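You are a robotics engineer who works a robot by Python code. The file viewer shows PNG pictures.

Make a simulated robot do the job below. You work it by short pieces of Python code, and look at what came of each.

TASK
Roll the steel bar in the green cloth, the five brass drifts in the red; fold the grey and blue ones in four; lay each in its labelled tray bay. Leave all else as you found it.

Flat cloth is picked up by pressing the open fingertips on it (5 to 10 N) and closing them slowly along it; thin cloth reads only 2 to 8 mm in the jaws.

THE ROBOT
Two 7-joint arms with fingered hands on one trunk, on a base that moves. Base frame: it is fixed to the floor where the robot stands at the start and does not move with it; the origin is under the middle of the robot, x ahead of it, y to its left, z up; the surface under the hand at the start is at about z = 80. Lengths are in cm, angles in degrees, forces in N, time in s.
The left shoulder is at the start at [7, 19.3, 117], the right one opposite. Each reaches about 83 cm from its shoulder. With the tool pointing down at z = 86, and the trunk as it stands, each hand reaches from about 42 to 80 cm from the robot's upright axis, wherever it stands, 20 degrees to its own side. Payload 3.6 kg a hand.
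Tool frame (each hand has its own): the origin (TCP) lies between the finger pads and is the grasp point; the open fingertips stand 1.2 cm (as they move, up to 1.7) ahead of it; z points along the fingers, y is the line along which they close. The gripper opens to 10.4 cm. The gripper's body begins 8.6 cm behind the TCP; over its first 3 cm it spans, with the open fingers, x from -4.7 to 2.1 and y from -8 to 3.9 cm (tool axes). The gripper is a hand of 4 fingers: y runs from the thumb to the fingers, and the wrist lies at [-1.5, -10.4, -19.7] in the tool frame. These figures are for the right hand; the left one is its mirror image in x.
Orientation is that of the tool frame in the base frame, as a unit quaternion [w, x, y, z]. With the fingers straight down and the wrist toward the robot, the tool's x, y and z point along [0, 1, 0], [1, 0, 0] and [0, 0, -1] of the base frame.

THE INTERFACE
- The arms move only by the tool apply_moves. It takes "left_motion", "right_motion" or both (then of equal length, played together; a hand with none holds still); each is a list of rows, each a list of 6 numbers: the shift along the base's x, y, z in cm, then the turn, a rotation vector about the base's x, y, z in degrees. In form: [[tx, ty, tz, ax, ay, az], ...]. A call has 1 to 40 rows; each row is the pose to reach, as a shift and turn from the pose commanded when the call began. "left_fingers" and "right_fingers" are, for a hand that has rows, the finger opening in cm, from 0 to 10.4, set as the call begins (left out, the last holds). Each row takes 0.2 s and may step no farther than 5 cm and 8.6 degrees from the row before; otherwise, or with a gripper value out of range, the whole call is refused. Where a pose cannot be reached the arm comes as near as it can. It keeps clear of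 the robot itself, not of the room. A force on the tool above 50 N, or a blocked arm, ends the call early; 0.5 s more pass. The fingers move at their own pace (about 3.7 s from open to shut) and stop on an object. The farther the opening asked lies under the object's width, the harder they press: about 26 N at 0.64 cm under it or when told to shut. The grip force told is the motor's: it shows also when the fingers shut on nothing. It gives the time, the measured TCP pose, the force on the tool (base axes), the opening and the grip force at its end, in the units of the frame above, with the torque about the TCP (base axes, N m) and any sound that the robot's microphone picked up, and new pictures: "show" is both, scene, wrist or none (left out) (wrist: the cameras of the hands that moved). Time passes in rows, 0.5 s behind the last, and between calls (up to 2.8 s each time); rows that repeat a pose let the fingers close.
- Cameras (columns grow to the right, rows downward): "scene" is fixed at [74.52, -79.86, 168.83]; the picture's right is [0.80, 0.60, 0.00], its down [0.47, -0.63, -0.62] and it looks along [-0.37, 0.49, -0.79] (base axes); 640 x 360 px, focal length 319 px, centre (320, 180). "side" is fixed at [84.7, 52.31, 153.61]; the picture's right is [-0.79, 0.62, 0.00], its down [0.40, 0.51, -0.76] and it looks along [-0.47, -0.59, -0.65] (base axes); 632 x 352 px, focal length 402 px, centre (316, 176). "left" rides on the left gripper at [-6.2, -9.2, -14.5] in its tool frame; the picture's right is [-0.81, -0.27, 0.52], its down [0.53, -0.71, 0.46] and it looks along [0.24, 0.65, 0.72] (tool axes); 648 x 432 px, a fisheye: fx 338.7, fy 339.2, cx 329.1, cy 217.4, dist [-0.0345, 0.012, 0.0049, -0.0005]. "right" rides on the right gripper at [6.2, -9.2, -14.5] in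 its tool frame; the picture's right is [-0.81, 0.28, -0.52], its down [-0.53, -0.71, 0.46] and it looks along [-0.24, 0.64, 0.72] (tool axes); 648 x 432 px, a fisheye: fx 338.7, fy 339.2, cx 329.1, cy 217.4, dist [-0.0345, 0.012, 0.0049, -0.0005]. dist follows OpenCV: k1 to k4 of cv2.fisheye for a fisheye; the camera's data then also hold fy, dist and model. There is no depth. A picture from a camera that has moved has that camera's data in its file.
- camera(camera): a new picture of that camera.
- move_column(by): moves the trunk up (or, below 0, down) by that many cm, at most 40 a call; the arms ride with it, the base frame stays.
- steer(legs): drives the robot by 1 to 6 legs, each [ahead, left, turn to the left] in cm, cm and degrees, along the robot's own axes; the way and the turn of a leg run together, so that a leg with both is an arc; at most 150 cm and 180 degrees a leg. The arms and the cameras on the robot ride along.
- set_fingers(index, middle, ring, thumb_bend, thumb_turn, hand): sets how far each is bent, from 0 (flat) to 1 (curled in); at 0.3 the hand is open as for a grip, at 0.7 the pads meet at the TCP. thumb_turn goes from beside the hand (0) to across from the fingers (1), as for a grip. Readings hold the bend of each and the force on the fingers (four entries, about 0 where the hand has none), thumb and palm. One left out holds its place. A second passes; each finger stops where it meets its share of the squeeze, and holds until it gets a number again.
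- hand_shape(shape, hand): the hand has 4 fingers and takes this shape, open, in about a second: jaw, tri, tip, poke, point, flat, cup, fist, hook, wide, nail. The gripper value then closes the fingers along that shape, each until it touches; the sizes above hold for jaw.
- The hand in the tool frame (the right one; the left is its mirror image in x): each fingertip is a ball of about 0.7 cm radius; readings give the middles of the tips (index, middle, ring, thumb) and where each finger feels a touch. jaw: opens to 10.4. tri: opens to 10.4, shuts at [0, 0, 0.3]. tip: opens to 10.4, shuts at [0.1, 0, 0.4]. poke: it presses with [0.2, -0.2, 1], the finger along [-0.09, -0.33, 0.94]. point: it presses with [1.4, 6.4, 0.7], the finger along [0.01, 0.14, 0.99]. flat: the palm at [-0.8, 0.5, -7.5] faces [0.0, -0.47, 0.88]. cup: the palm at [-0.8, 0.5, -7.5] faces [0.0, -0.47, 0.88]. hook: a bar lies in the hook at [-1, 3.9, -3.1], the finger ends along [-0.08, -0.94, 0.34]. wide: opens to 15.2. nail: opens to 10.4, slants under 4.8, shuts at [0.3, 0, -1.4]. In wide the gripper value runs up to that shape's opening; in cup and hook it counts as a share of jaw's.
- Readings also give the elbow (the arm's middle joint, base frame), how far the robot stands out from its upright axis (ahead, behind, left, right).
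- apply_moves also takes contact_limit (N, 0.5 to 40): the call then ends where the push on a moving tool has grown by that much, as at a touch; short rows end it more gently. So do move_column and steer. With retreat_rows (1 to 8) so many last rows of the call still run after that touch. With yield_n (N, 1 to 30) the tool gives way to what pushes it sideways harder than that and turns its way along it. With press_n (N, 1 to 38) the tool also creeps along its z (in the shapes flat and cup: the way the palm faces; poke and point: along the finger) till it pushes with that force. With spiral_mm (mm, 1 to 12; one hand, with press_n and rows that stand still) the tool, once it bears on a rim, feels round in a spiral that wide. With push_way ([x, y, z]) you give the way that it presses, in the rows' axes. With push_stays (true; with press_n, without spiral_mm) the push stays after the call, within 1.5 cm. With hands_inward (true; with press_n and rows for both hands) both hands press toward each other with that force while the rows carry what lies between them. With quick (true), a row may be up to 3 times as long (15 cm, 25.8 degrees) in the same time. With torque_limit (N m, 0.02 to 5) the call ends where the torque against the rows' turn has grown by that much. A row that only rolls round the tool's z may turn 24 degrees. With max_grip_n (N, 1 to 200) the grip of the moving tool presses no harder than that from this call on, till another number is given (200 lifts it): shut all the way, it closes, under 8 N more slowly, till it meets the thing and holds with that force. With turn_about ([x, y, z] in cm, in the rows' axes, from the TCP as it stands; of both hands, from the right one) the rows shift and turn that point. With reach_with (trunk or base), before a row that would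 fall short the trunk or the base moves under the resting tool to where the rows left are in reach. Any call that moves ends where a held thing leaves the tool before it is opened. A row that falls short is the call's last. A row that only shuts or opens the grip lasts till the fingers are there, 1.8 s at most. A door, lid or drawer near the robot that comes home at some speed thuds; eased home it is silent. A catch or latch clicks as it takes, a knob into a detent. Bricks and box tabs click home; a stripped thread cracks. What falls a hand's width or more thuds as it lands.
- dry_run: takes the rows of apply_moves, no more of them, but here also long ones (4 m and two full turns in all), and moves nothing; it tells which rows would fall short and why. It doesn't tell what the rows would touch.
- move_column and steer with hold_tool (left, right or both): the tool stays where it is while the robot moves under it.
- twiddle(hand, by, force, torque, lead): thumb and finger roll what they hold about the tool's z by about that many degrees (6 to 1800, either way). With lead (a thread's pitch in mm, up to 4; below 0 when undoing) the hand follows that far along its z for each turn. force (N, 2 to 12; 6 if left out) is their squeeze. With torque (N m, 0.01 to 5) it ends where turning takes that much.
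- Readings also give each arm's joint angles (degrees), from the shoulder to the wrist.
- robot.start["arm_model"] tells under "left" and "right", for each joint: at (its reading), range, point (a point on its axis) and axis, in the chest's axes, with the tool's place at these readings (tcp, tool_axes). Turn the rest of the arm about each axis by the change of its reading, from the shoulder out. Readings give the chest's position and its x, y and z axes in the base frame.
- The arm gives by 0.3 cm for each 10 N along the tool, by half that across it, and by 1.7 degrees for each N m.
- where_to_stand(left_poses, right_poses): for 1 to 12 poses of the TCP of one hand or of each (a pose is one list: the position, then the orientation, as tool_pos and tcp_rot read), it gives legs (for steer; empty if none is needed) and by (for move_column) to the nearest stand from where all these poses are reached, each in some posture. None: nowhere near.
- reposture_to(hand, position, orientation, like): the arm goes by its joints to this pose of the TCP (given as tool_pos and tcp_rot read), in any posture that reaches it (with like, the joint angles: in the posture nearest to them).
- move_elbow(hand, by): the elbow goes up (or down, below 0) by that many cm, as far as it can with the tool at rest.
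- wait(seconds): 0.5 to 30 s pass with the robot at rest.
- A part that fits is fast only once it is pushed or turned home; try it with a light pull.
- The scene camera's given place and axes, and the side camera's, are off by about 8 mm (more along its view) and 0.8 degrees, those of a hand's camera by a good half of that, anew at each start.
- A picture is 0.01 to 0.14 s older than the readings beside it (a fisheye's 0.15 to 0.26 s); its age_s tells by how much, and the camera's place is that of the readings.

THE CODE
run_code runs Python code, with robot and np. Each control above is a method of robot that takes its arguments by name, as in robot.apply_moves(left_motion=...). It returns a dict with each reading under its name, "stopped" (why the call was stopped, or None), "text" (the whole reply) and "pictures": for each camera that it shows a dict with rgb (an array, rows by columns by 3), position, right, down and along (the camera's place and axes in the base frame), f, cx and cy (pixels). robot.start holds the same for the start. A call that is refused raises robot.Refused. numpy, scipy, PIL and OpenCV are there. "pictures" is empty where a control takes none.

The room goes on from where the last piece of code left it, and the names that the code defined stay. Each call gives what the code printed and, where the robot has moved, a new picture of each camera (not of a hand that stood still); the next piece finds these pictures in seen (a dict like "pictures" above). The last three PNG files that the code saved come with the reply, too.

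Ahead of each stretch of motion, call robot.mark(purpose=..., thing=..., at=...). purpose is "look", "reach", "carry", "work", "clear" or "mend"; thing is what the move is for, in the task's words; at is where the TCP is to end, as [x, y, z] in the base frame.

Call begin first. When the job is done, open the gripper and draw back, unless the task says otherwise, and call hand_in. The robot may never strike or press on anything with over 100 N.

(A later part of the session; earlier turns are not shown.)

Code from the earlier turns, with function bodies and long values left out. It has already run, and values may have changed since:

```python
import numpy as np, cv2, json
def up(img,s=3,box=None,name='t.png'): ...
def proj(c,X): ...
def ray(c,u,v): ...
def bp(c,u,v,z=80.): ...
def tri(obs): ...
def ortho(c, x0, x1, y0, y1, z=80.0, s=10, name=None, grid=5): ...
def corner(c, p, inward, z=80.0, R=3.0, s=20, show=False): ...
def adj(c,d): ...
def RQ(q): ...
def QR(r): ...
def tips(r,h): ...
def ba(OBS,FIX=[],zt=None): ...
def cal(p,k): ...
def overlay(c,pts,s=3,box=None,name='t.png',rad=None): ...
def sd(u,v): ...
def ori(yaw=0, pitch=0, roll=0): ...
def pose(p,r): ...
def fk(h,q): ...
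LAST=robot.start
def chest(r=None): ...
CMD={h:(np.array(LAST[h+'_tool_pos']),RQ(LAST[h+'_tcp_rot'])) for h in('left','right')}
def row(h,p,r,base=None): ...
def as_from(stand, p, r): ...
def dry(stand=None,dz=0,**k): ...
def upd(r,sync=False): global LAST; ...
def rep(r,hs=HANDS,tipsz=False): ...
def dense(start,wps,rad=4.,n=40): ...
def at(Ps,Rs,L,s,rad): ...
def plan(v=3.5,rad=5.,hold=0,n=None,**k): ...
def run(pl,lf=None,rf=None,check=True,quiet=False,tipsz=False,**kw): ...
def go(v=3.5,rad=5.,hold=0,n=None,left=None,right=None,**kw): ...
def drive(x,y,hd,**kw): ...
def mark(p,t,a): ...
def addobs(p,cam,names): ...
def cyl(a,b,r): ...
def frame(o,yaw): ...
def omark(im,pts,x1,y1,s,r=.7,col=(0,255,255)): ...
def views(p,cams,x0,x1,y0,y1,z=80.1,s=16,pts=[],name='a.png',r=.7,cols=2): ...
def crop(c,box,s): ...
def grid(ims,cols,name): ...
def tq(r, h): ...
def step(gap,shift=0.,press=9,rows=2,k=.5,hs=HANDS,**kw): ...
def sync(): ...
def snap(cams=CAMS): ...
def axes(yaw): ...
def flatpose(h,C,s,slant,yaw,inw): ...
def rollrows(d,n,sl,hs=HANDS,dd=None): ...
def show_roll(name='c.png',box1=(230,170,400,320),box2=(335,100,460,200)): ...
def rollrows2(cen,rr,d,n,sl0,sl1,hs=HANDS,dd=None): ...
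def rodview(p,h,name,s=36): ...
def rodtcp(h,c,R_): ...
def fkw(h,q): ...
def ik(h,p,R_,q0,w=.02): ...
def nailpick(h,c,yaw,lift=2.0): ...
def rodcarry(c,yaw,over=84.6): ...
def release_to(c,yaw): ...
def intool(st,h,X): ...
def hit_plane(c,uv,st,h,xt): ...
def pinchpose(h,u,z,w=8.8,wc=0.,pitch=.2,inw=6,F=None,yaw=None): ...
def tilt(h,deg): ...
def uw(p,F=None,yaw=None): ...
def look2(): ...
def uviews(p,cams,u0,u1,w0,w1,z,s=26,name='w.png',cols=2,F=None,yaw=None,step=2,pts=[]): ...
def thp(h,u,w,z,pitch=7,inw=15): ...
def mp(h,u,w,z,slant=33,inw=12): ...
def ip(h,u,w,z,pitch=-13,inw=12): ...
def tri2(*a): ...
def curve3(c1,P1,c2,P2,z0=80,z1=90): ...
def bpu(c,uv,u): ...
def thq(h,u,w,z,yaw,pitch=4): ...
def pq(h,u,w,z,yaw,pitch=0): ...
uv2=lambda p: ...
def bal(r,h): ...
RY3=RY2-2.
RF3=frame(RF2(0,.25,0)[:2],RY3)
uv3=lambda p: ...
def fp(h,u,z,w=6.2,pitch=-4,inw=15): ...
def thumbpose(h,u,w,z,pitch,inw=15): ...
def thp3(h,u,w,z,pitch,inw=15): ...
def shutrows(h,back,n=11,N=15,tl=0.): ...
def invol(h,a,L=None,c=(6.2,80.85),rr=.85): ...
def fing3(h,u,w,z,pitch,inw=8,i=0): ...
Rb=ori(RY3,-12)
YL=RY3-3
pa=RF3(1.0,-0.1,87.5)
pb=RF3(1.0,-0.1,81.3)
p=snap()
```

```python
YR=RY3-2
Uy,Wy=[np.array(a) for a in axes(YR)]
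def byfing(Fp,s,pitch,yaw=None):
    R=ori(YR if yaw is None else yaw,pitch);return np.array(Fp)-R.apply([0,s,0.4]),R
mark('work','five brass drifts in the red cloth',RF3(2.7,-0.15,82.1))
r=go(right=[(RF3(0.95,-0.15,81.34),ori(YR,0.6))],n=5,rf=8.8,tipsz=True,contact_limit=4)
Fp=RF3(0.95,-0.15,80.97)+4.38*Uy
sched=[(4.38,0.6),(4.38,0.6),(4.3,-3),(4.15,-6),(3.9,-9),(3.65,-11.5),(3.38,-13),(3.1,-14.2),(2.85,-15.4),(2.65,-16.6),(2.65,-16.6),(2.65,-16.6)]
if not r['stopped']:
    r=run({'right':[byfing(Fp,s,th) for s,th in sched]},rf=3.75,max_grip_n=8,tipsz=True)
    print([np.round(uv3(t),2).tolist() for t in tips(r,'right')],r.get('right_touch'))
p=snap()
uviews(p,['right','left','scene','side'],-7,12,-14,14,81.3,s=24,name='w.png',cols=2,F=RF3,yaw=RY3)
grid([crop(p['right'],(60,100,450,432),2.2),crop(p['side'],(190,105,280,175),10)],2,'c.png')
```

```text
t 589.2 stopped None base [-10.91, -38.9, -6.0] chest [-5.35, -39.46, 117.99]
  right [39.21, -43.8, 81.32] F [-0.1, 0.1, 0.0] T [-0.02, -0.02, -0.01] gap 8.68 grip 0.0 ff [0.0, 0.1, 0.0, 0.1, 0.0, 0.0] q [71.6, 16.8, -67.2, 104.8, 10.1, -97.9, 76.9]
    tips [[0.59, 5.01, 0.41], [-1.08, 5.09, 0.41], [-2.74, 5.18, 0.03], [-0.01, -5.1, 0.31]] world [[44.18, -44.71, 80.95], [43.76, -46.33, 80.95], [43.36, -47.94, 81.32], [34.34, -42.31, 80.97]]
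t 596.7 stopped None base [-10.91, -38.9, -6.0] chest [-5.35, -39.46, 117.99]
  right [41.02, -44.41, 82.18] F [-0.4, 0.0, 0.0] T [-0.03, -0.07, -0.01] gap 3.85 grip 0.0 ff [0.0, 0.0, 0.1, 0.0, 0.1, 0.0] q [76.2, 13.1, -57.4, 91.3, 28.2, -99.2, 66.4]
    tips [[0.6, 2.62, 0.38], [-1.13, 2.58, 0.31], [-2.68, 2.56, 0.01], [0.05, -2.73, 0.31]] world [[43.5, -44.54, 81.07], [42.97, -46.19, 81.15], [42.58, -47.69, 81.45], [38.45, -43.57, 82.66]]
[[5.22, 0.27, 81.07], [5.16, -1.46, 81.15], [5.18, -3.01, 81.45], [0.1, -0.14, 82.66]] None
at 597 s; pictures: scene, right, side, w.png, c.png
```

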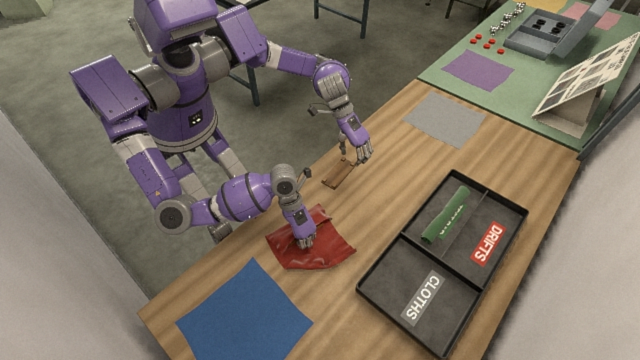

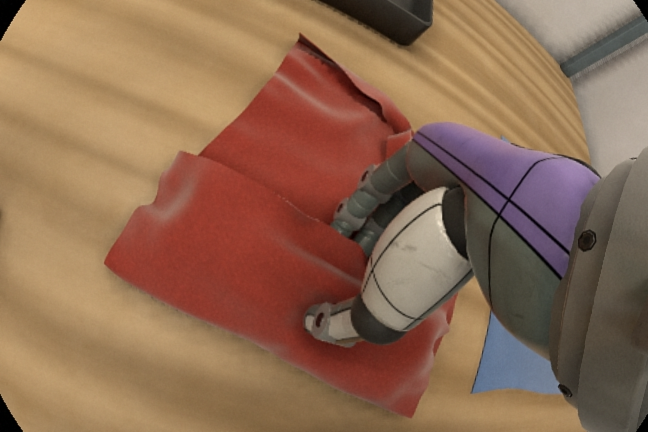

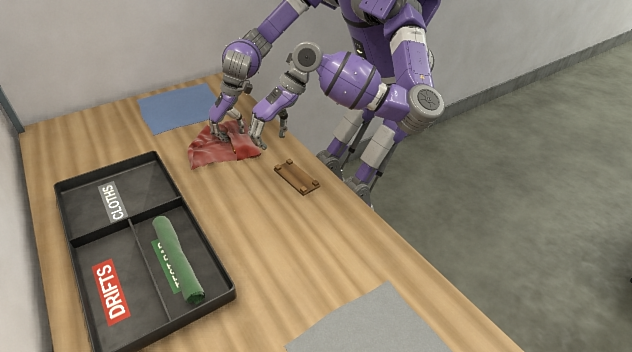

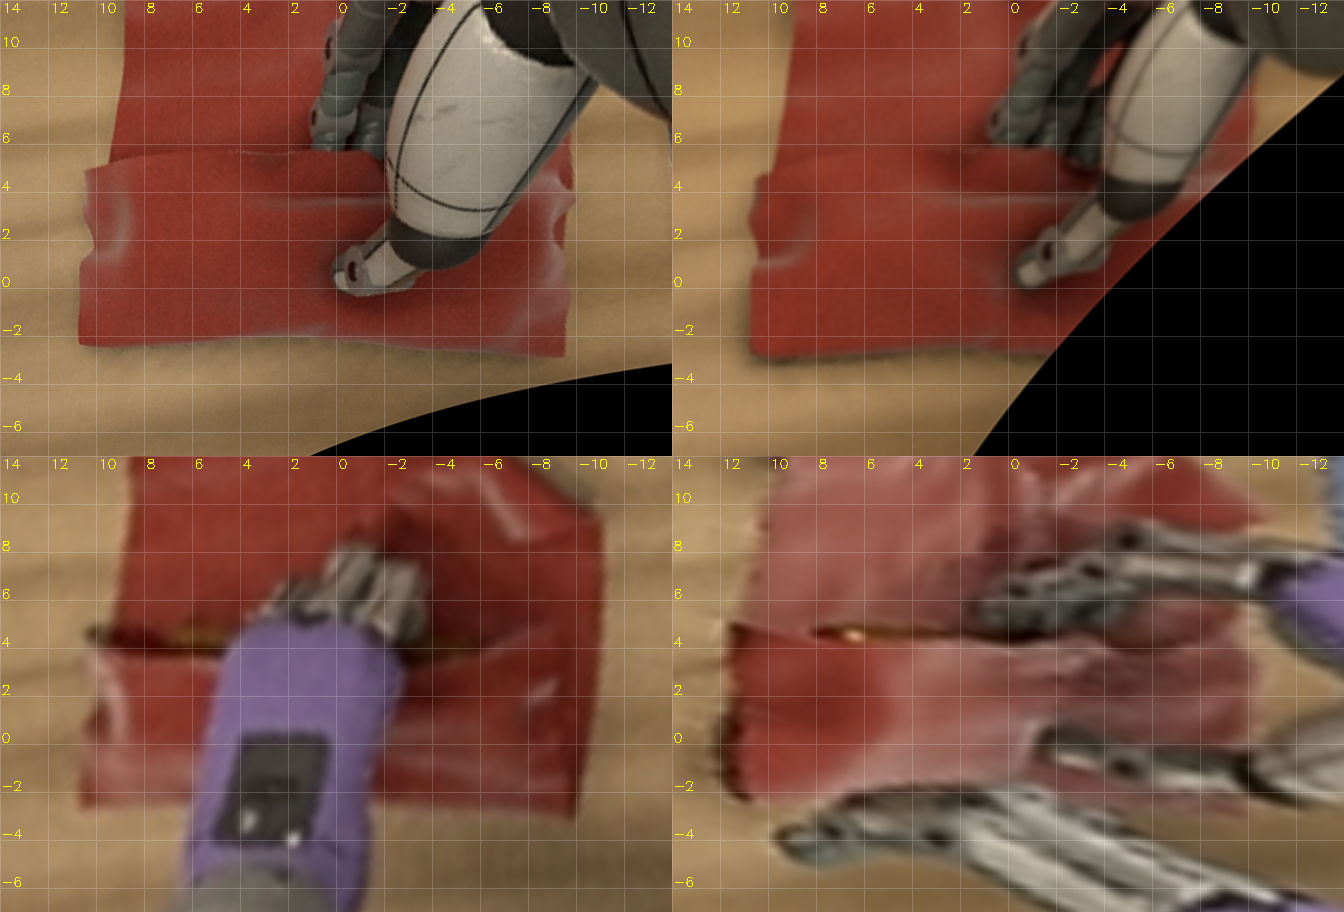

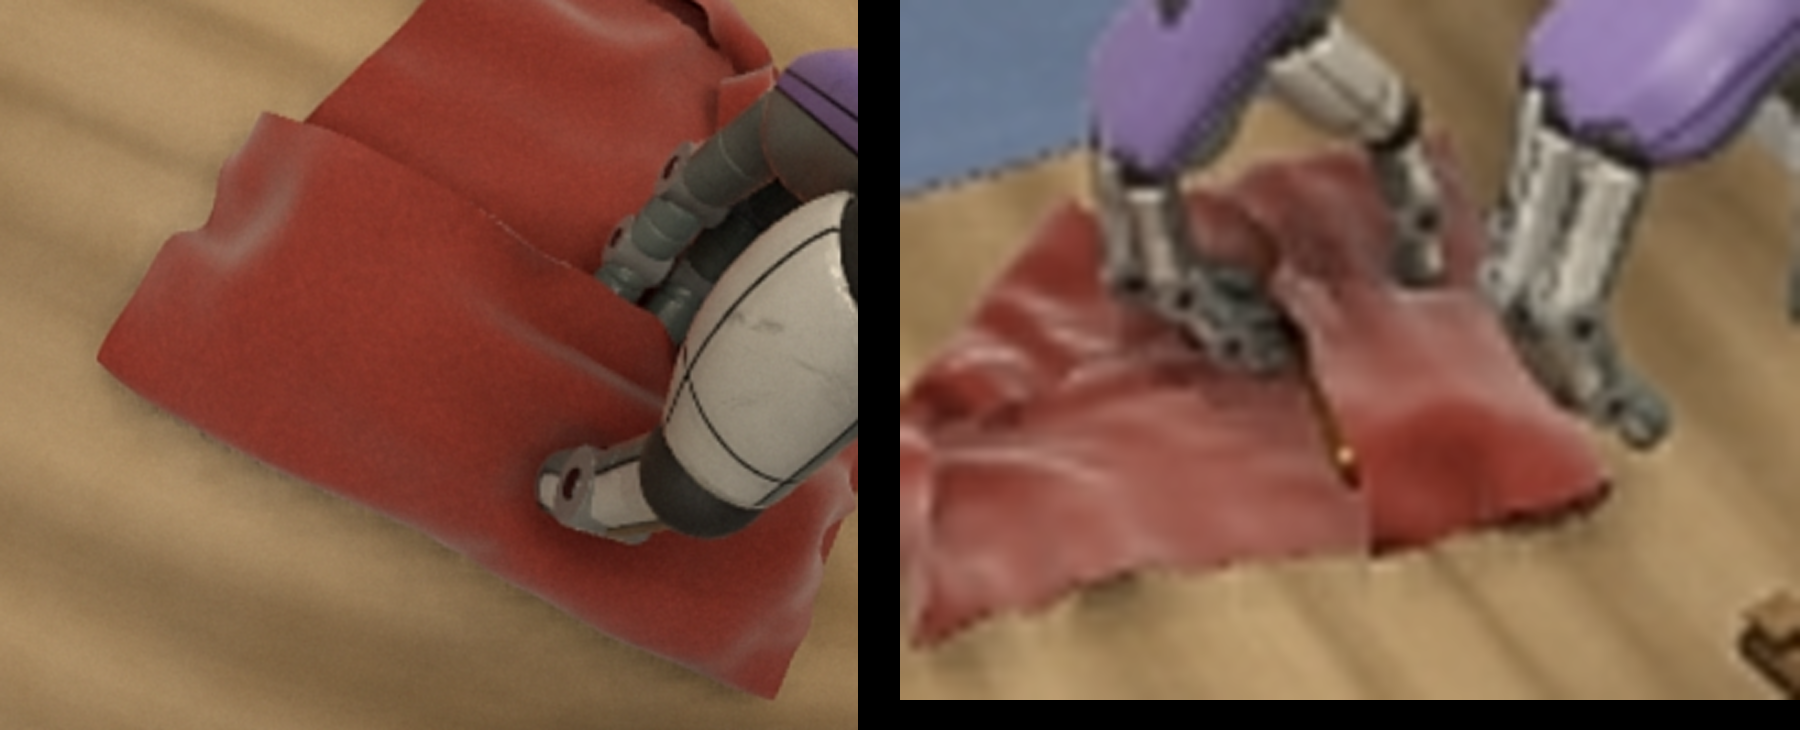

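```python
mark('mend','five brass drifts in the red cloth',RF3(1.1,-0.15,81.25))
Fp2=RF3(1.1,-0.15,80.93)+4.85*Uy
sched=[(2.8,-16.6),(3.1,-16),(3.5,-15),(3.9,-13.5),(4.3,-12),(4.7,-10),(4.85,-7),(4.85,-4),(4.85,-1),(4.85,0.6)]
pl=[]
for i,(s,th) in enumerate(sched):
    f=min(1,(i+1)/5);pl.append(byfing(Fp+(Fp2-Fp)*f+[0,0,0.12*(1-i/9)],s,th))
r=run({'right':pl},rf=8.3,tipsz=True,check=False)
r=run({'right':[pl[-1]]*6},rf=0,max_grip_n=19,tipsz=True,check=False)
print([np.round(uv3(t),2).tolist() for t in tips(r,'right')],r.get('right_touch'))
```

```text
t 599.4 stopped None base [-10.91, -38.9, -6.0] chest [-5.36, -39.46, 118.03]
  right [39.33, -43.83, 81.32] F [-0.1, 0.0, 0.0] T [-0.01, -0.01, 0.0] gap 8.14 grip 0.0 ff [0.0, 0.0, 0.0, 0.1, 0.0, 0.1] q [71.7, 16.7, -67.2, 104.4, 10.1, -97.8, 77.0]
    tips [[0.53, 4.92, 0.31], [-1.19, 4.99, 0.42], [-2.83, 4.94, 0.09], [-0.01, -4.92, 0.36]] world [[44.19, -44.78, 81.07], [43.75, -46.45, 80.95], [43.21, -48.0, 81.28], [34.63, -42.38, 80.9]]
t 602.5 stopped None base [-10.91, -38.9, -6.0] chest [-5.38, -39.46, 118.03]
  right [39.3, -43.82, 81.37] F [-1.4, 0.7, 1.6] T [-0.02, 0.02, -0.02] gap 6.16 grip 4.9 ff [2.2, 0.9, 0.4, 0.0, 0.2, 0.0] q [71.7, 16.7, -67.2, 104.5, 10.2, -97.9, 76.9]
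    tips [[0.61, 3.86, 0.35], [-1.06, 3.93, 0.43], [-2.82, 3.64, 0.03], [-0.02, -3.78, 0.3]] world [[43.17, -44.38, 81.05], [42.74, -46.0, 80.97], [41.94, -47.59, 81.37], [35.69, -42.72, 81.04]]
[[4.87, 0.34, 81.05], [4.89, -1.33, 80.97], [4.54, -3.08, 81.37], [-2.79, -0.06, 81.04]] [[0.65, 3.37, 0.58], [-1.12, 3.4, 0.65], [-2.8, 3.14, 0.29], [0.0, -3.16, 0.63]]
at 603 s; pictures: scene, right, side
```

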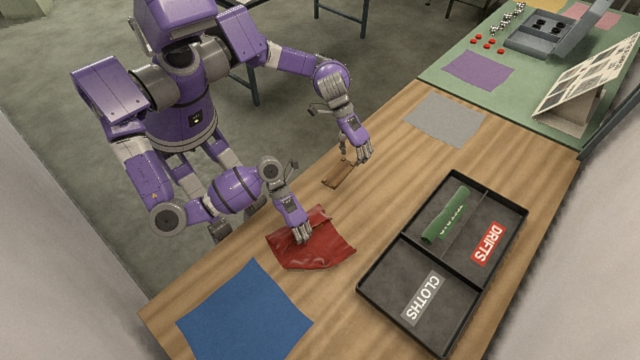

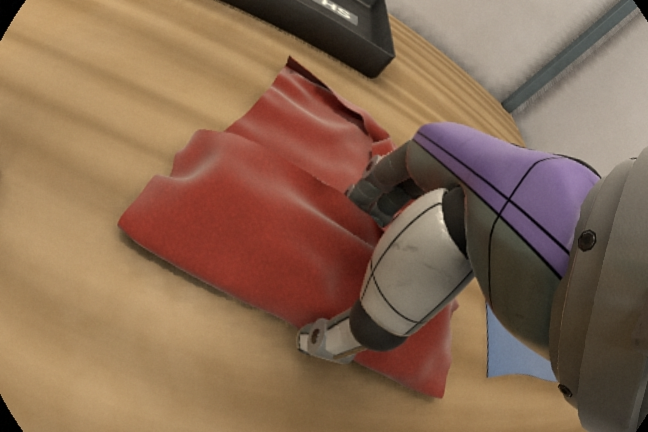

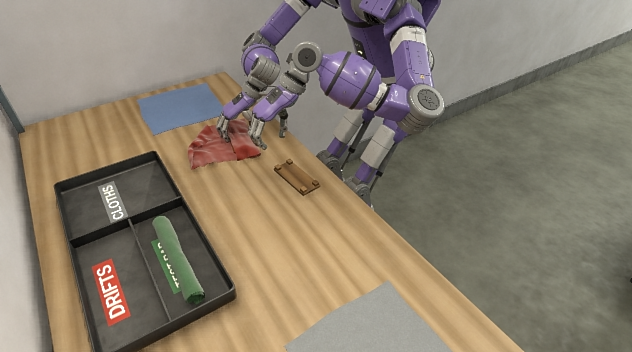

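```python
p=snap()
grid([crop(p['right'],(100,110,470,410),2.6),crop(p['left'],(490,130,648,290),4.8)],2,'c.png')
grid([crop(p['side'],(205,115,275,170),14),crop(p['scene'],(258,195,348,265),10)],2,'d.png')
uviews(p,['right','left','scene','side'],-6,9,-14,14,82.0,s=28,name='w.png',cols=2,F=RF3,yaw=RY3)
```

```text
at 603 s; pictures: c.png, d.png, w.png
```

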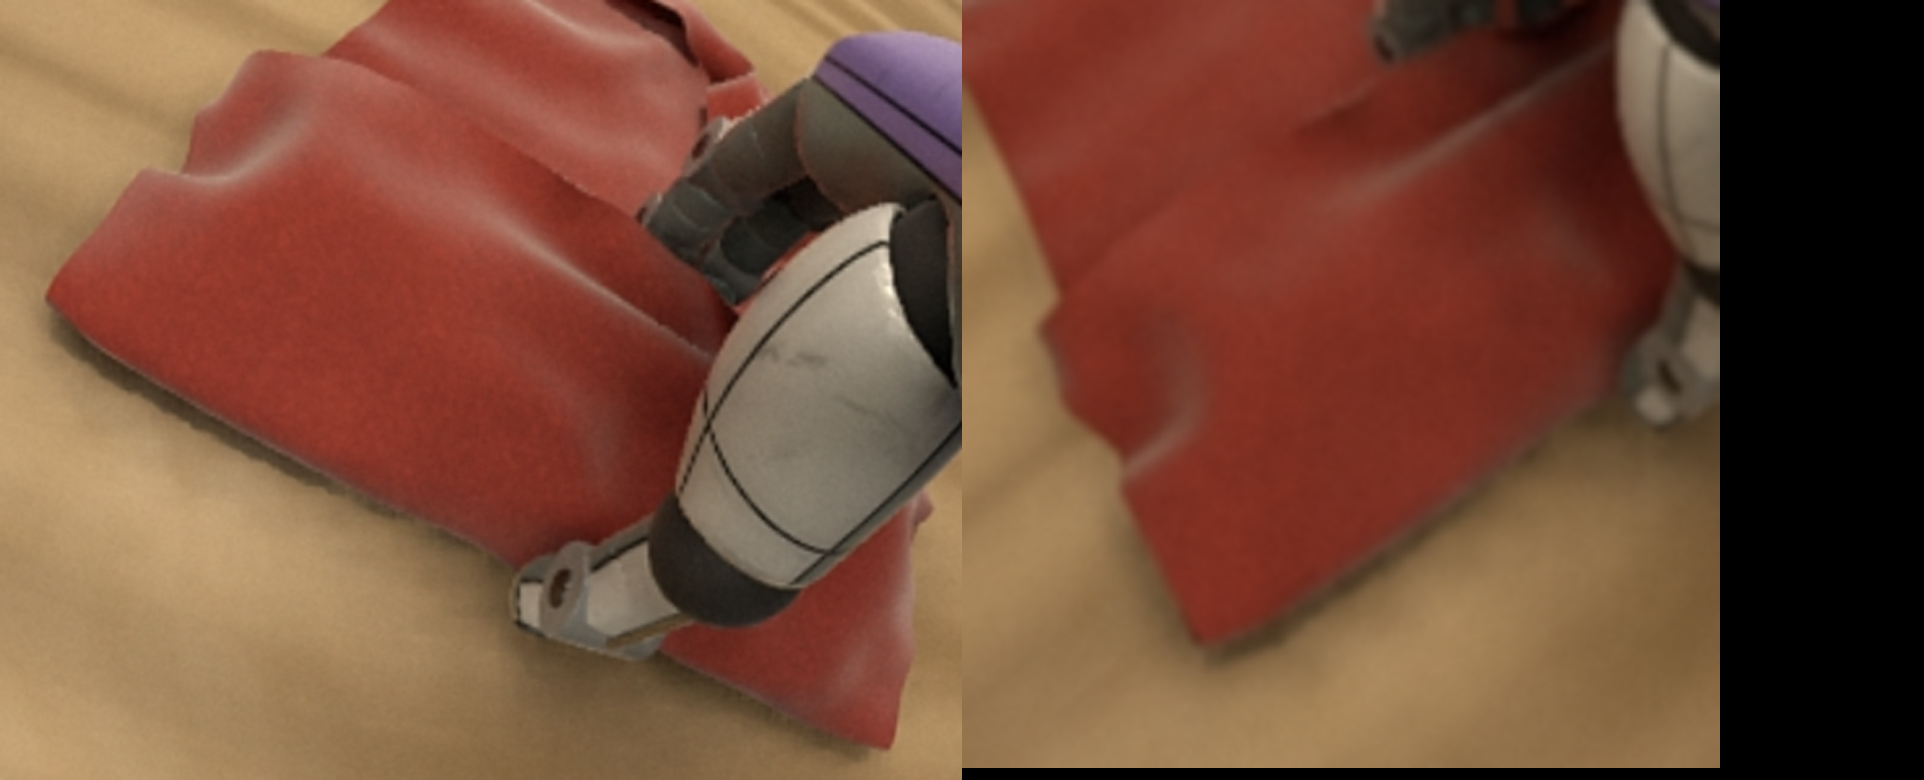

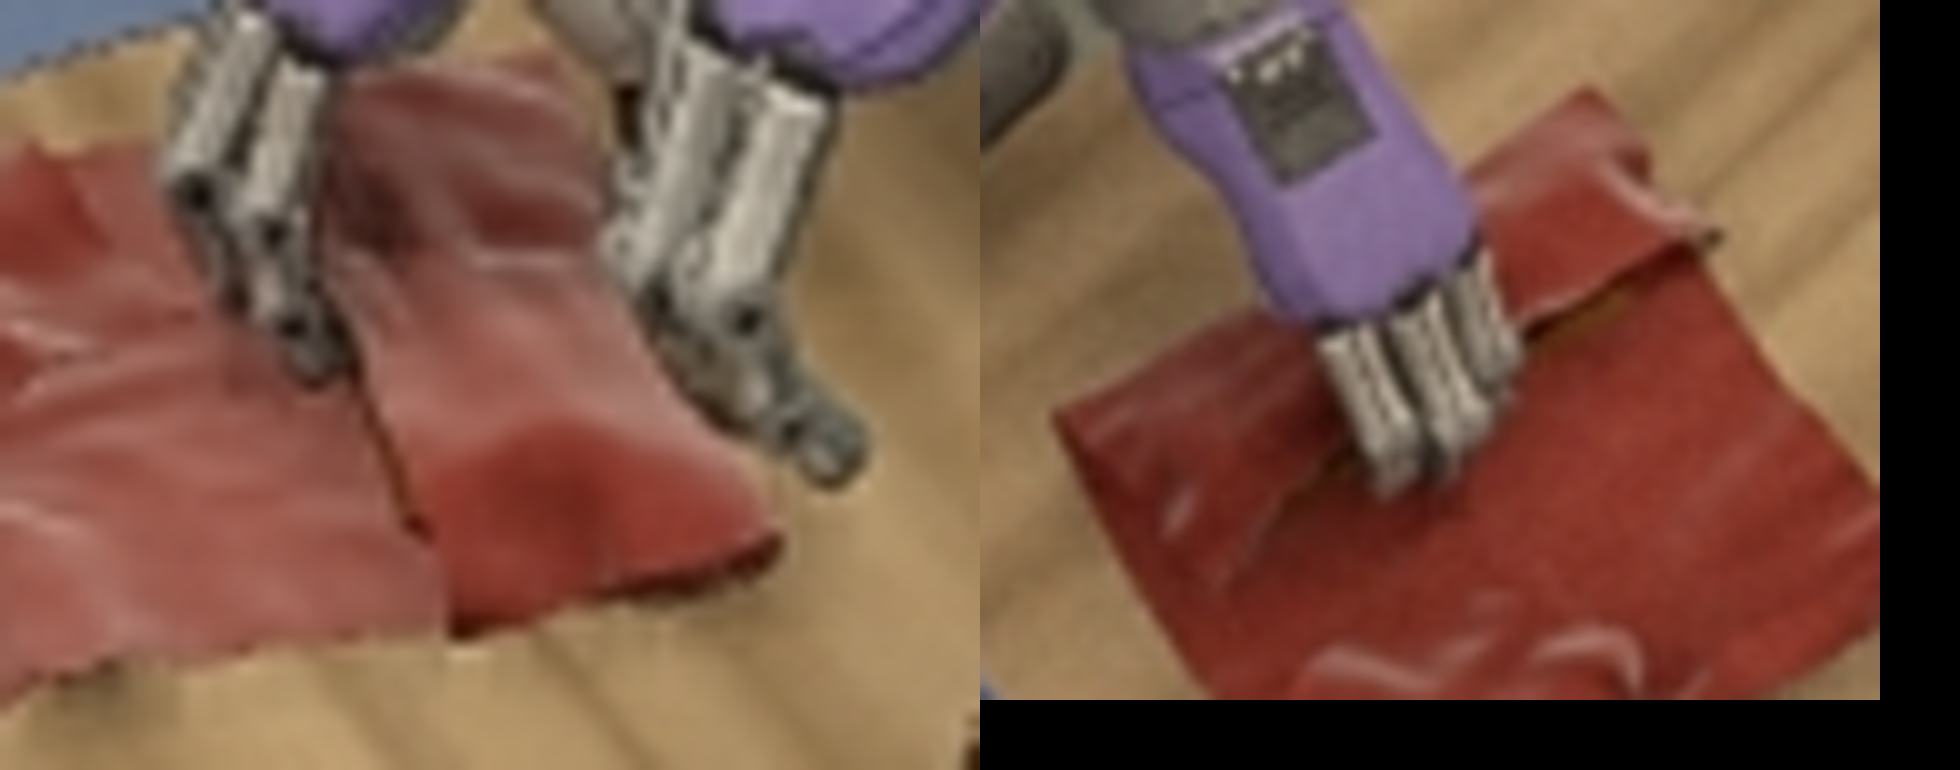

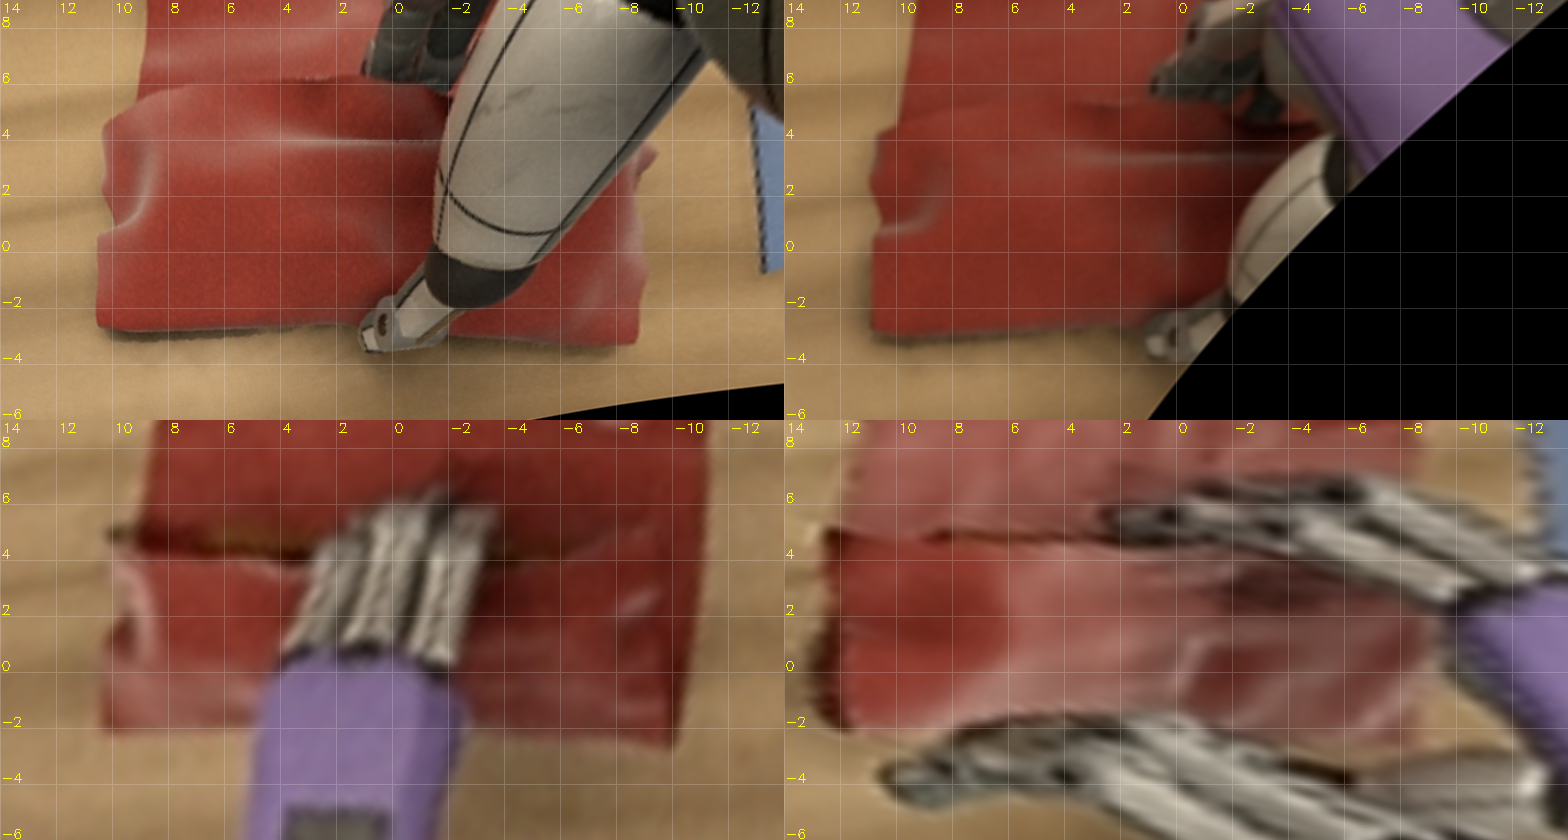

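```python
pc=RF3(1.05,-0.15,81.3)
r=go(right=[(pc,ori(YR,1.2))],n=2,rf=7.1,check=False,quiet=True)
r=robot.apply_moves(right_motion=[[0]*6]*4,press_n=8,push_way=[0,0,-1]);upd(r);rep(r,['right'],True);print(bal(r,'right'))
th,fi=bal(r,'right');tl=float(np.clip((th-fi)*0.05,-.4,.4))
r=robot.apply_moves(right_motion=[[0,0,0,*tilt('right',tl)]]*7,right_fingers=0,max_grip_n=20,press_n=8,push_way=[0,0,-1]);upd(r);rep(r,['right'],True);print(bal(r,'right'),r.get('right_touch'))
print([np.round(uv3(t),2).tolist() for t in tips(r,'right')])
```

```text
t 604.4 stopped None base [-10.91, -38.9, -6.0] chest [-5.4, -39.46, 118.03]
  right [39.32, -43.81, 81.18] F [0.0, -0.9, 7.7] T [0.05, 0.15, 0.03] gap 6.91 grip 0.1 ff [0.0, 0.0, 0.0, 0.0, 5.9, 0.0] q [71.3, 16.8, -67.3, 104.5, 9.4, -97.4, 77.1]
    tips [[0.59, 4.15, 0.33], [-1.11, 4.29, 0.36], [-2.84, 4.31, 0.13], [0.0, -4.45, 0.34]] world [[43.46, -44.48, 80.92], [43.09, -46.14, 80.88], [42.6, -47.8, 81.11], [35.08, -42.49, 80.77]]
(np.float64(6.1), np.float64(1.6))
t 606.0 stopped None base [-10.91, -38.9, -6.0] chest [-5.43, -39.46, 118.03]
  right [39.28, -43.76, 81.17] F [-2.3, 0.1, 8.5] T [0.05, 0.21, 0.02] gap 6.23 grip 0.1 ff [0.8, 0.4, 0.5, 0.1, 6.6, 0.0] q [71.3, 16.8, -67.3, 104.4, 9.5, -97.4, 77.1]
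    tips [[0.6, 4.07, 0.41], [-1.15, 3.96, 0.4], [-2.84, 3.8, 0.08], [-0.17, -4.04, 0.14]] world [[43.35, -44.39, 80.83], [42.73, -46.03, 80.83], [42.07, -47.6, 81.14], [35.37, -42.72, 80.96]]
(np.float64(7.5), np.float64(1.0)) [[0.66, 3.4, 0.49], [-1.03, 3.31, 0.51], [-2.79, 3.16, 0.38], [0.34, -4.48, 1.13]]
[[5.04, 0.38, 80.83], [4.88, -1.37, 80.83], [4.66, -3.06, 81.14], [-3.09, -0.15, 80.96]]
at 606 s; pictures: scene, side
```

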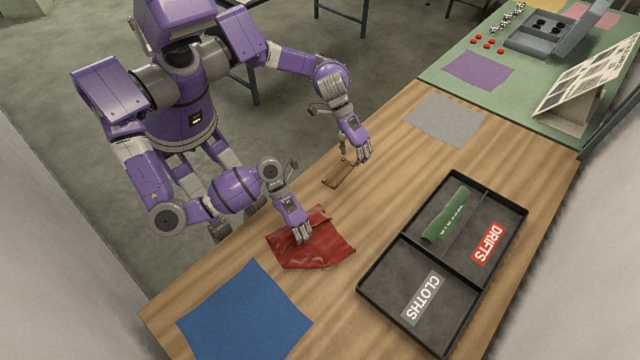

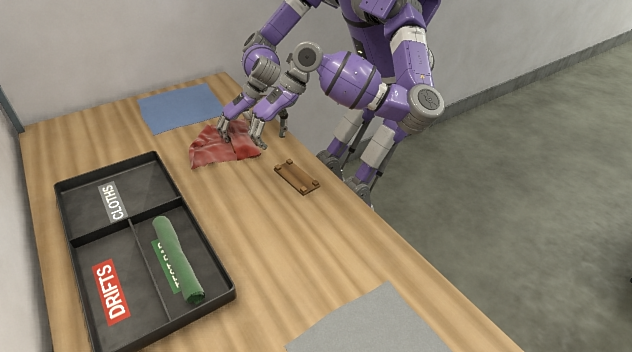

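```python
r=robot.apply_moves(right_motion=[[0,0,0,*tilt('right',0.4)]]*7,right_fingers=0,max_grip_n=20,press_n=7,push_way=[0,0,-1]);upd(r);rep(r,['right'],True);print(bal(r,'right'),r.get('right_touch'))
print([np.round(uv3(t),2).tolist() for t in tips(r,'right')])
```

```text
t 607.7 stopped None base [-10.91, -38.9, -6.0] chest [-5.41, -39.46, 118.03]
  right [39.33, -43.79, 81.19] F [-2.9, 0.0, 9.1] T [-0.01, 0.13, -0.03] gap 5.36 grip 19.8 ff [10.3, 5.0, 2.1, 0.1, 8.4, 0.0] q [71.5, 16.6, -67.1, 104.1, 9.9, -97.7, 76.7]
    tips [[0.57, 3.61, 0.4], [-1.1, 3.68, 0.42], [-2.68, 3.45, 0.01], [-0.02, -3.54, 0.32]] world [[42.95, -44.32, 80.82], [42.52, -45.93, 80.8], [41.83, -47.37, 81.21], [35.95, -42.76, 80.84]]
(np.float64(6.9), np.float64(2.2)) [[0.56, 3.13, 0.41], [-1.03, 3.18, 0.5], [-2.71, 3.02, 0.13], [0.26, -3.6, 0.77]]
[[4.64, 0.34, 80.82], [4.66, -1.33, 80.8], [4.37, -2.9, 81.21], [-2.53, -0.03, 80.84]]
at 608 s; pictures: scene, right, side
```

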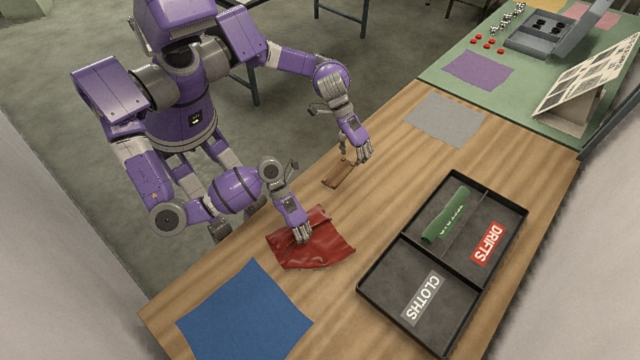

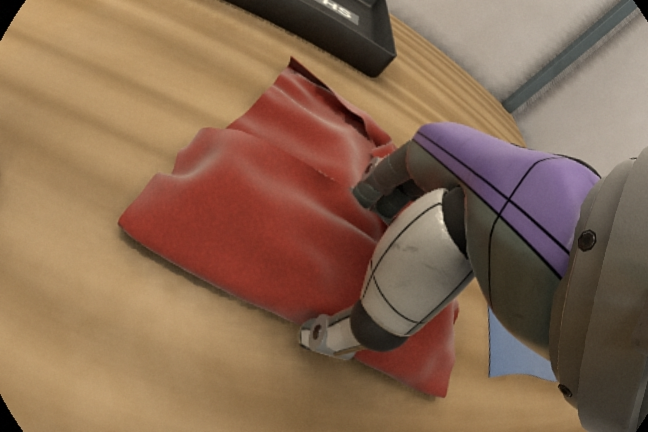

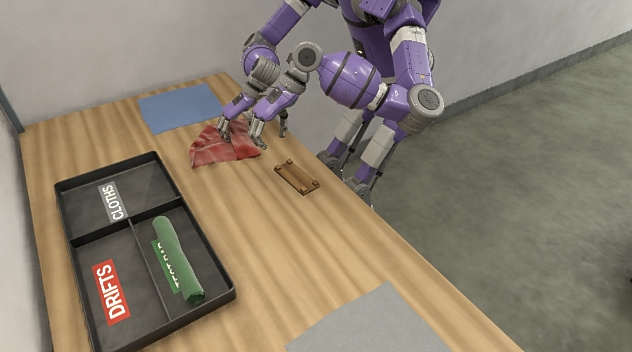

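```python
mark('work','five brass drifts in the red cloth',RF3(2.1,-0.15,82.0))
sync();pm,Rm=CMD['right']
Fp=pm+Rm.apply([0,3.62,0.4])+[0,0,0.02]
sched=[(3.6,.25),(3.6,.5),(3.58,.75),(3.5,1.0),(3.38,1.2),(3.22,1.36),(3.06,1.46),(2.9,1.5),(2.78,1.5),(2.7,1.48),(2.7,1.48),(2.7,1.48)]
rows=[]
for s,dz in sched:
    pp,R=byfing(Fp,s,0.8-np.degrees(np.arcsin(dz/(2*s))))
    rw=row('right',pp,R);rw[2]+=0.22;rows.append(rw)
r=robot.apply_moves(right_motion=rows,right_fingers=3.8,max_grip_n=20);upd(r,True);rep(r,['right'],True)
print([np.round(uv3(t),2).tolist() for t in tips(r,'right')],r.get('right_touch'))
p=snap()
grid([crop(p['right'],(100,110,470,410),2.6),crop(p['left'],(490,130,648,290),4.8)],2,'c.png')
grid([crop(p['side'],(205,115,275,170),14),crop(p['scene'],(258,195,348,265),10)],2,'d.png')
uviews(p,['right','left','scene','side'],-6,9,-14,14,81.5,s=28,name='w.png',cols=2,F=RF3,yaw=RY3)
```

```text
t 610.9 stopped None base [-10.91, -38.9, -6.0] chest [-5.43, -39.45, 118.03]
  right [40.33, -44.08, 82.03] F [-3.4, 0.4, 6.8] T [-0.05, -0.15, -0.03] gap 5.26 grip 5.1 ff [3.9, 0.3, 0.0, 0.0, 2.6, 0.0] q [74.9, 13.4, -58.2, 93.8, 26.1, -99.6, 68.3]
    tips [[0.63, 3.27, 0.38], [-1.15, 3.28, 0.36], [-2.71, 3.25, 0.0], [0.02, -3.5, 0.39]] world [[43.44, -44.4, 80.83], [42.92, -46.1, 80.85], [42.51, -47.61, 81.2], [37.01, -43.01, 82.54]]
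[[5.14, 0.39, 80.83], [5.09, -1.39, 80.85], [5.09, -2.95, 81.2], [-1.43, 0.01, 82.54]] [[0.6, 2.85, 0.75], [-1.12, 2.64, 0.71], None, [0.03, -2.94, 0.69]]
at 611 s; pictures: scene, right, side, c.png, d.png, w.png
```

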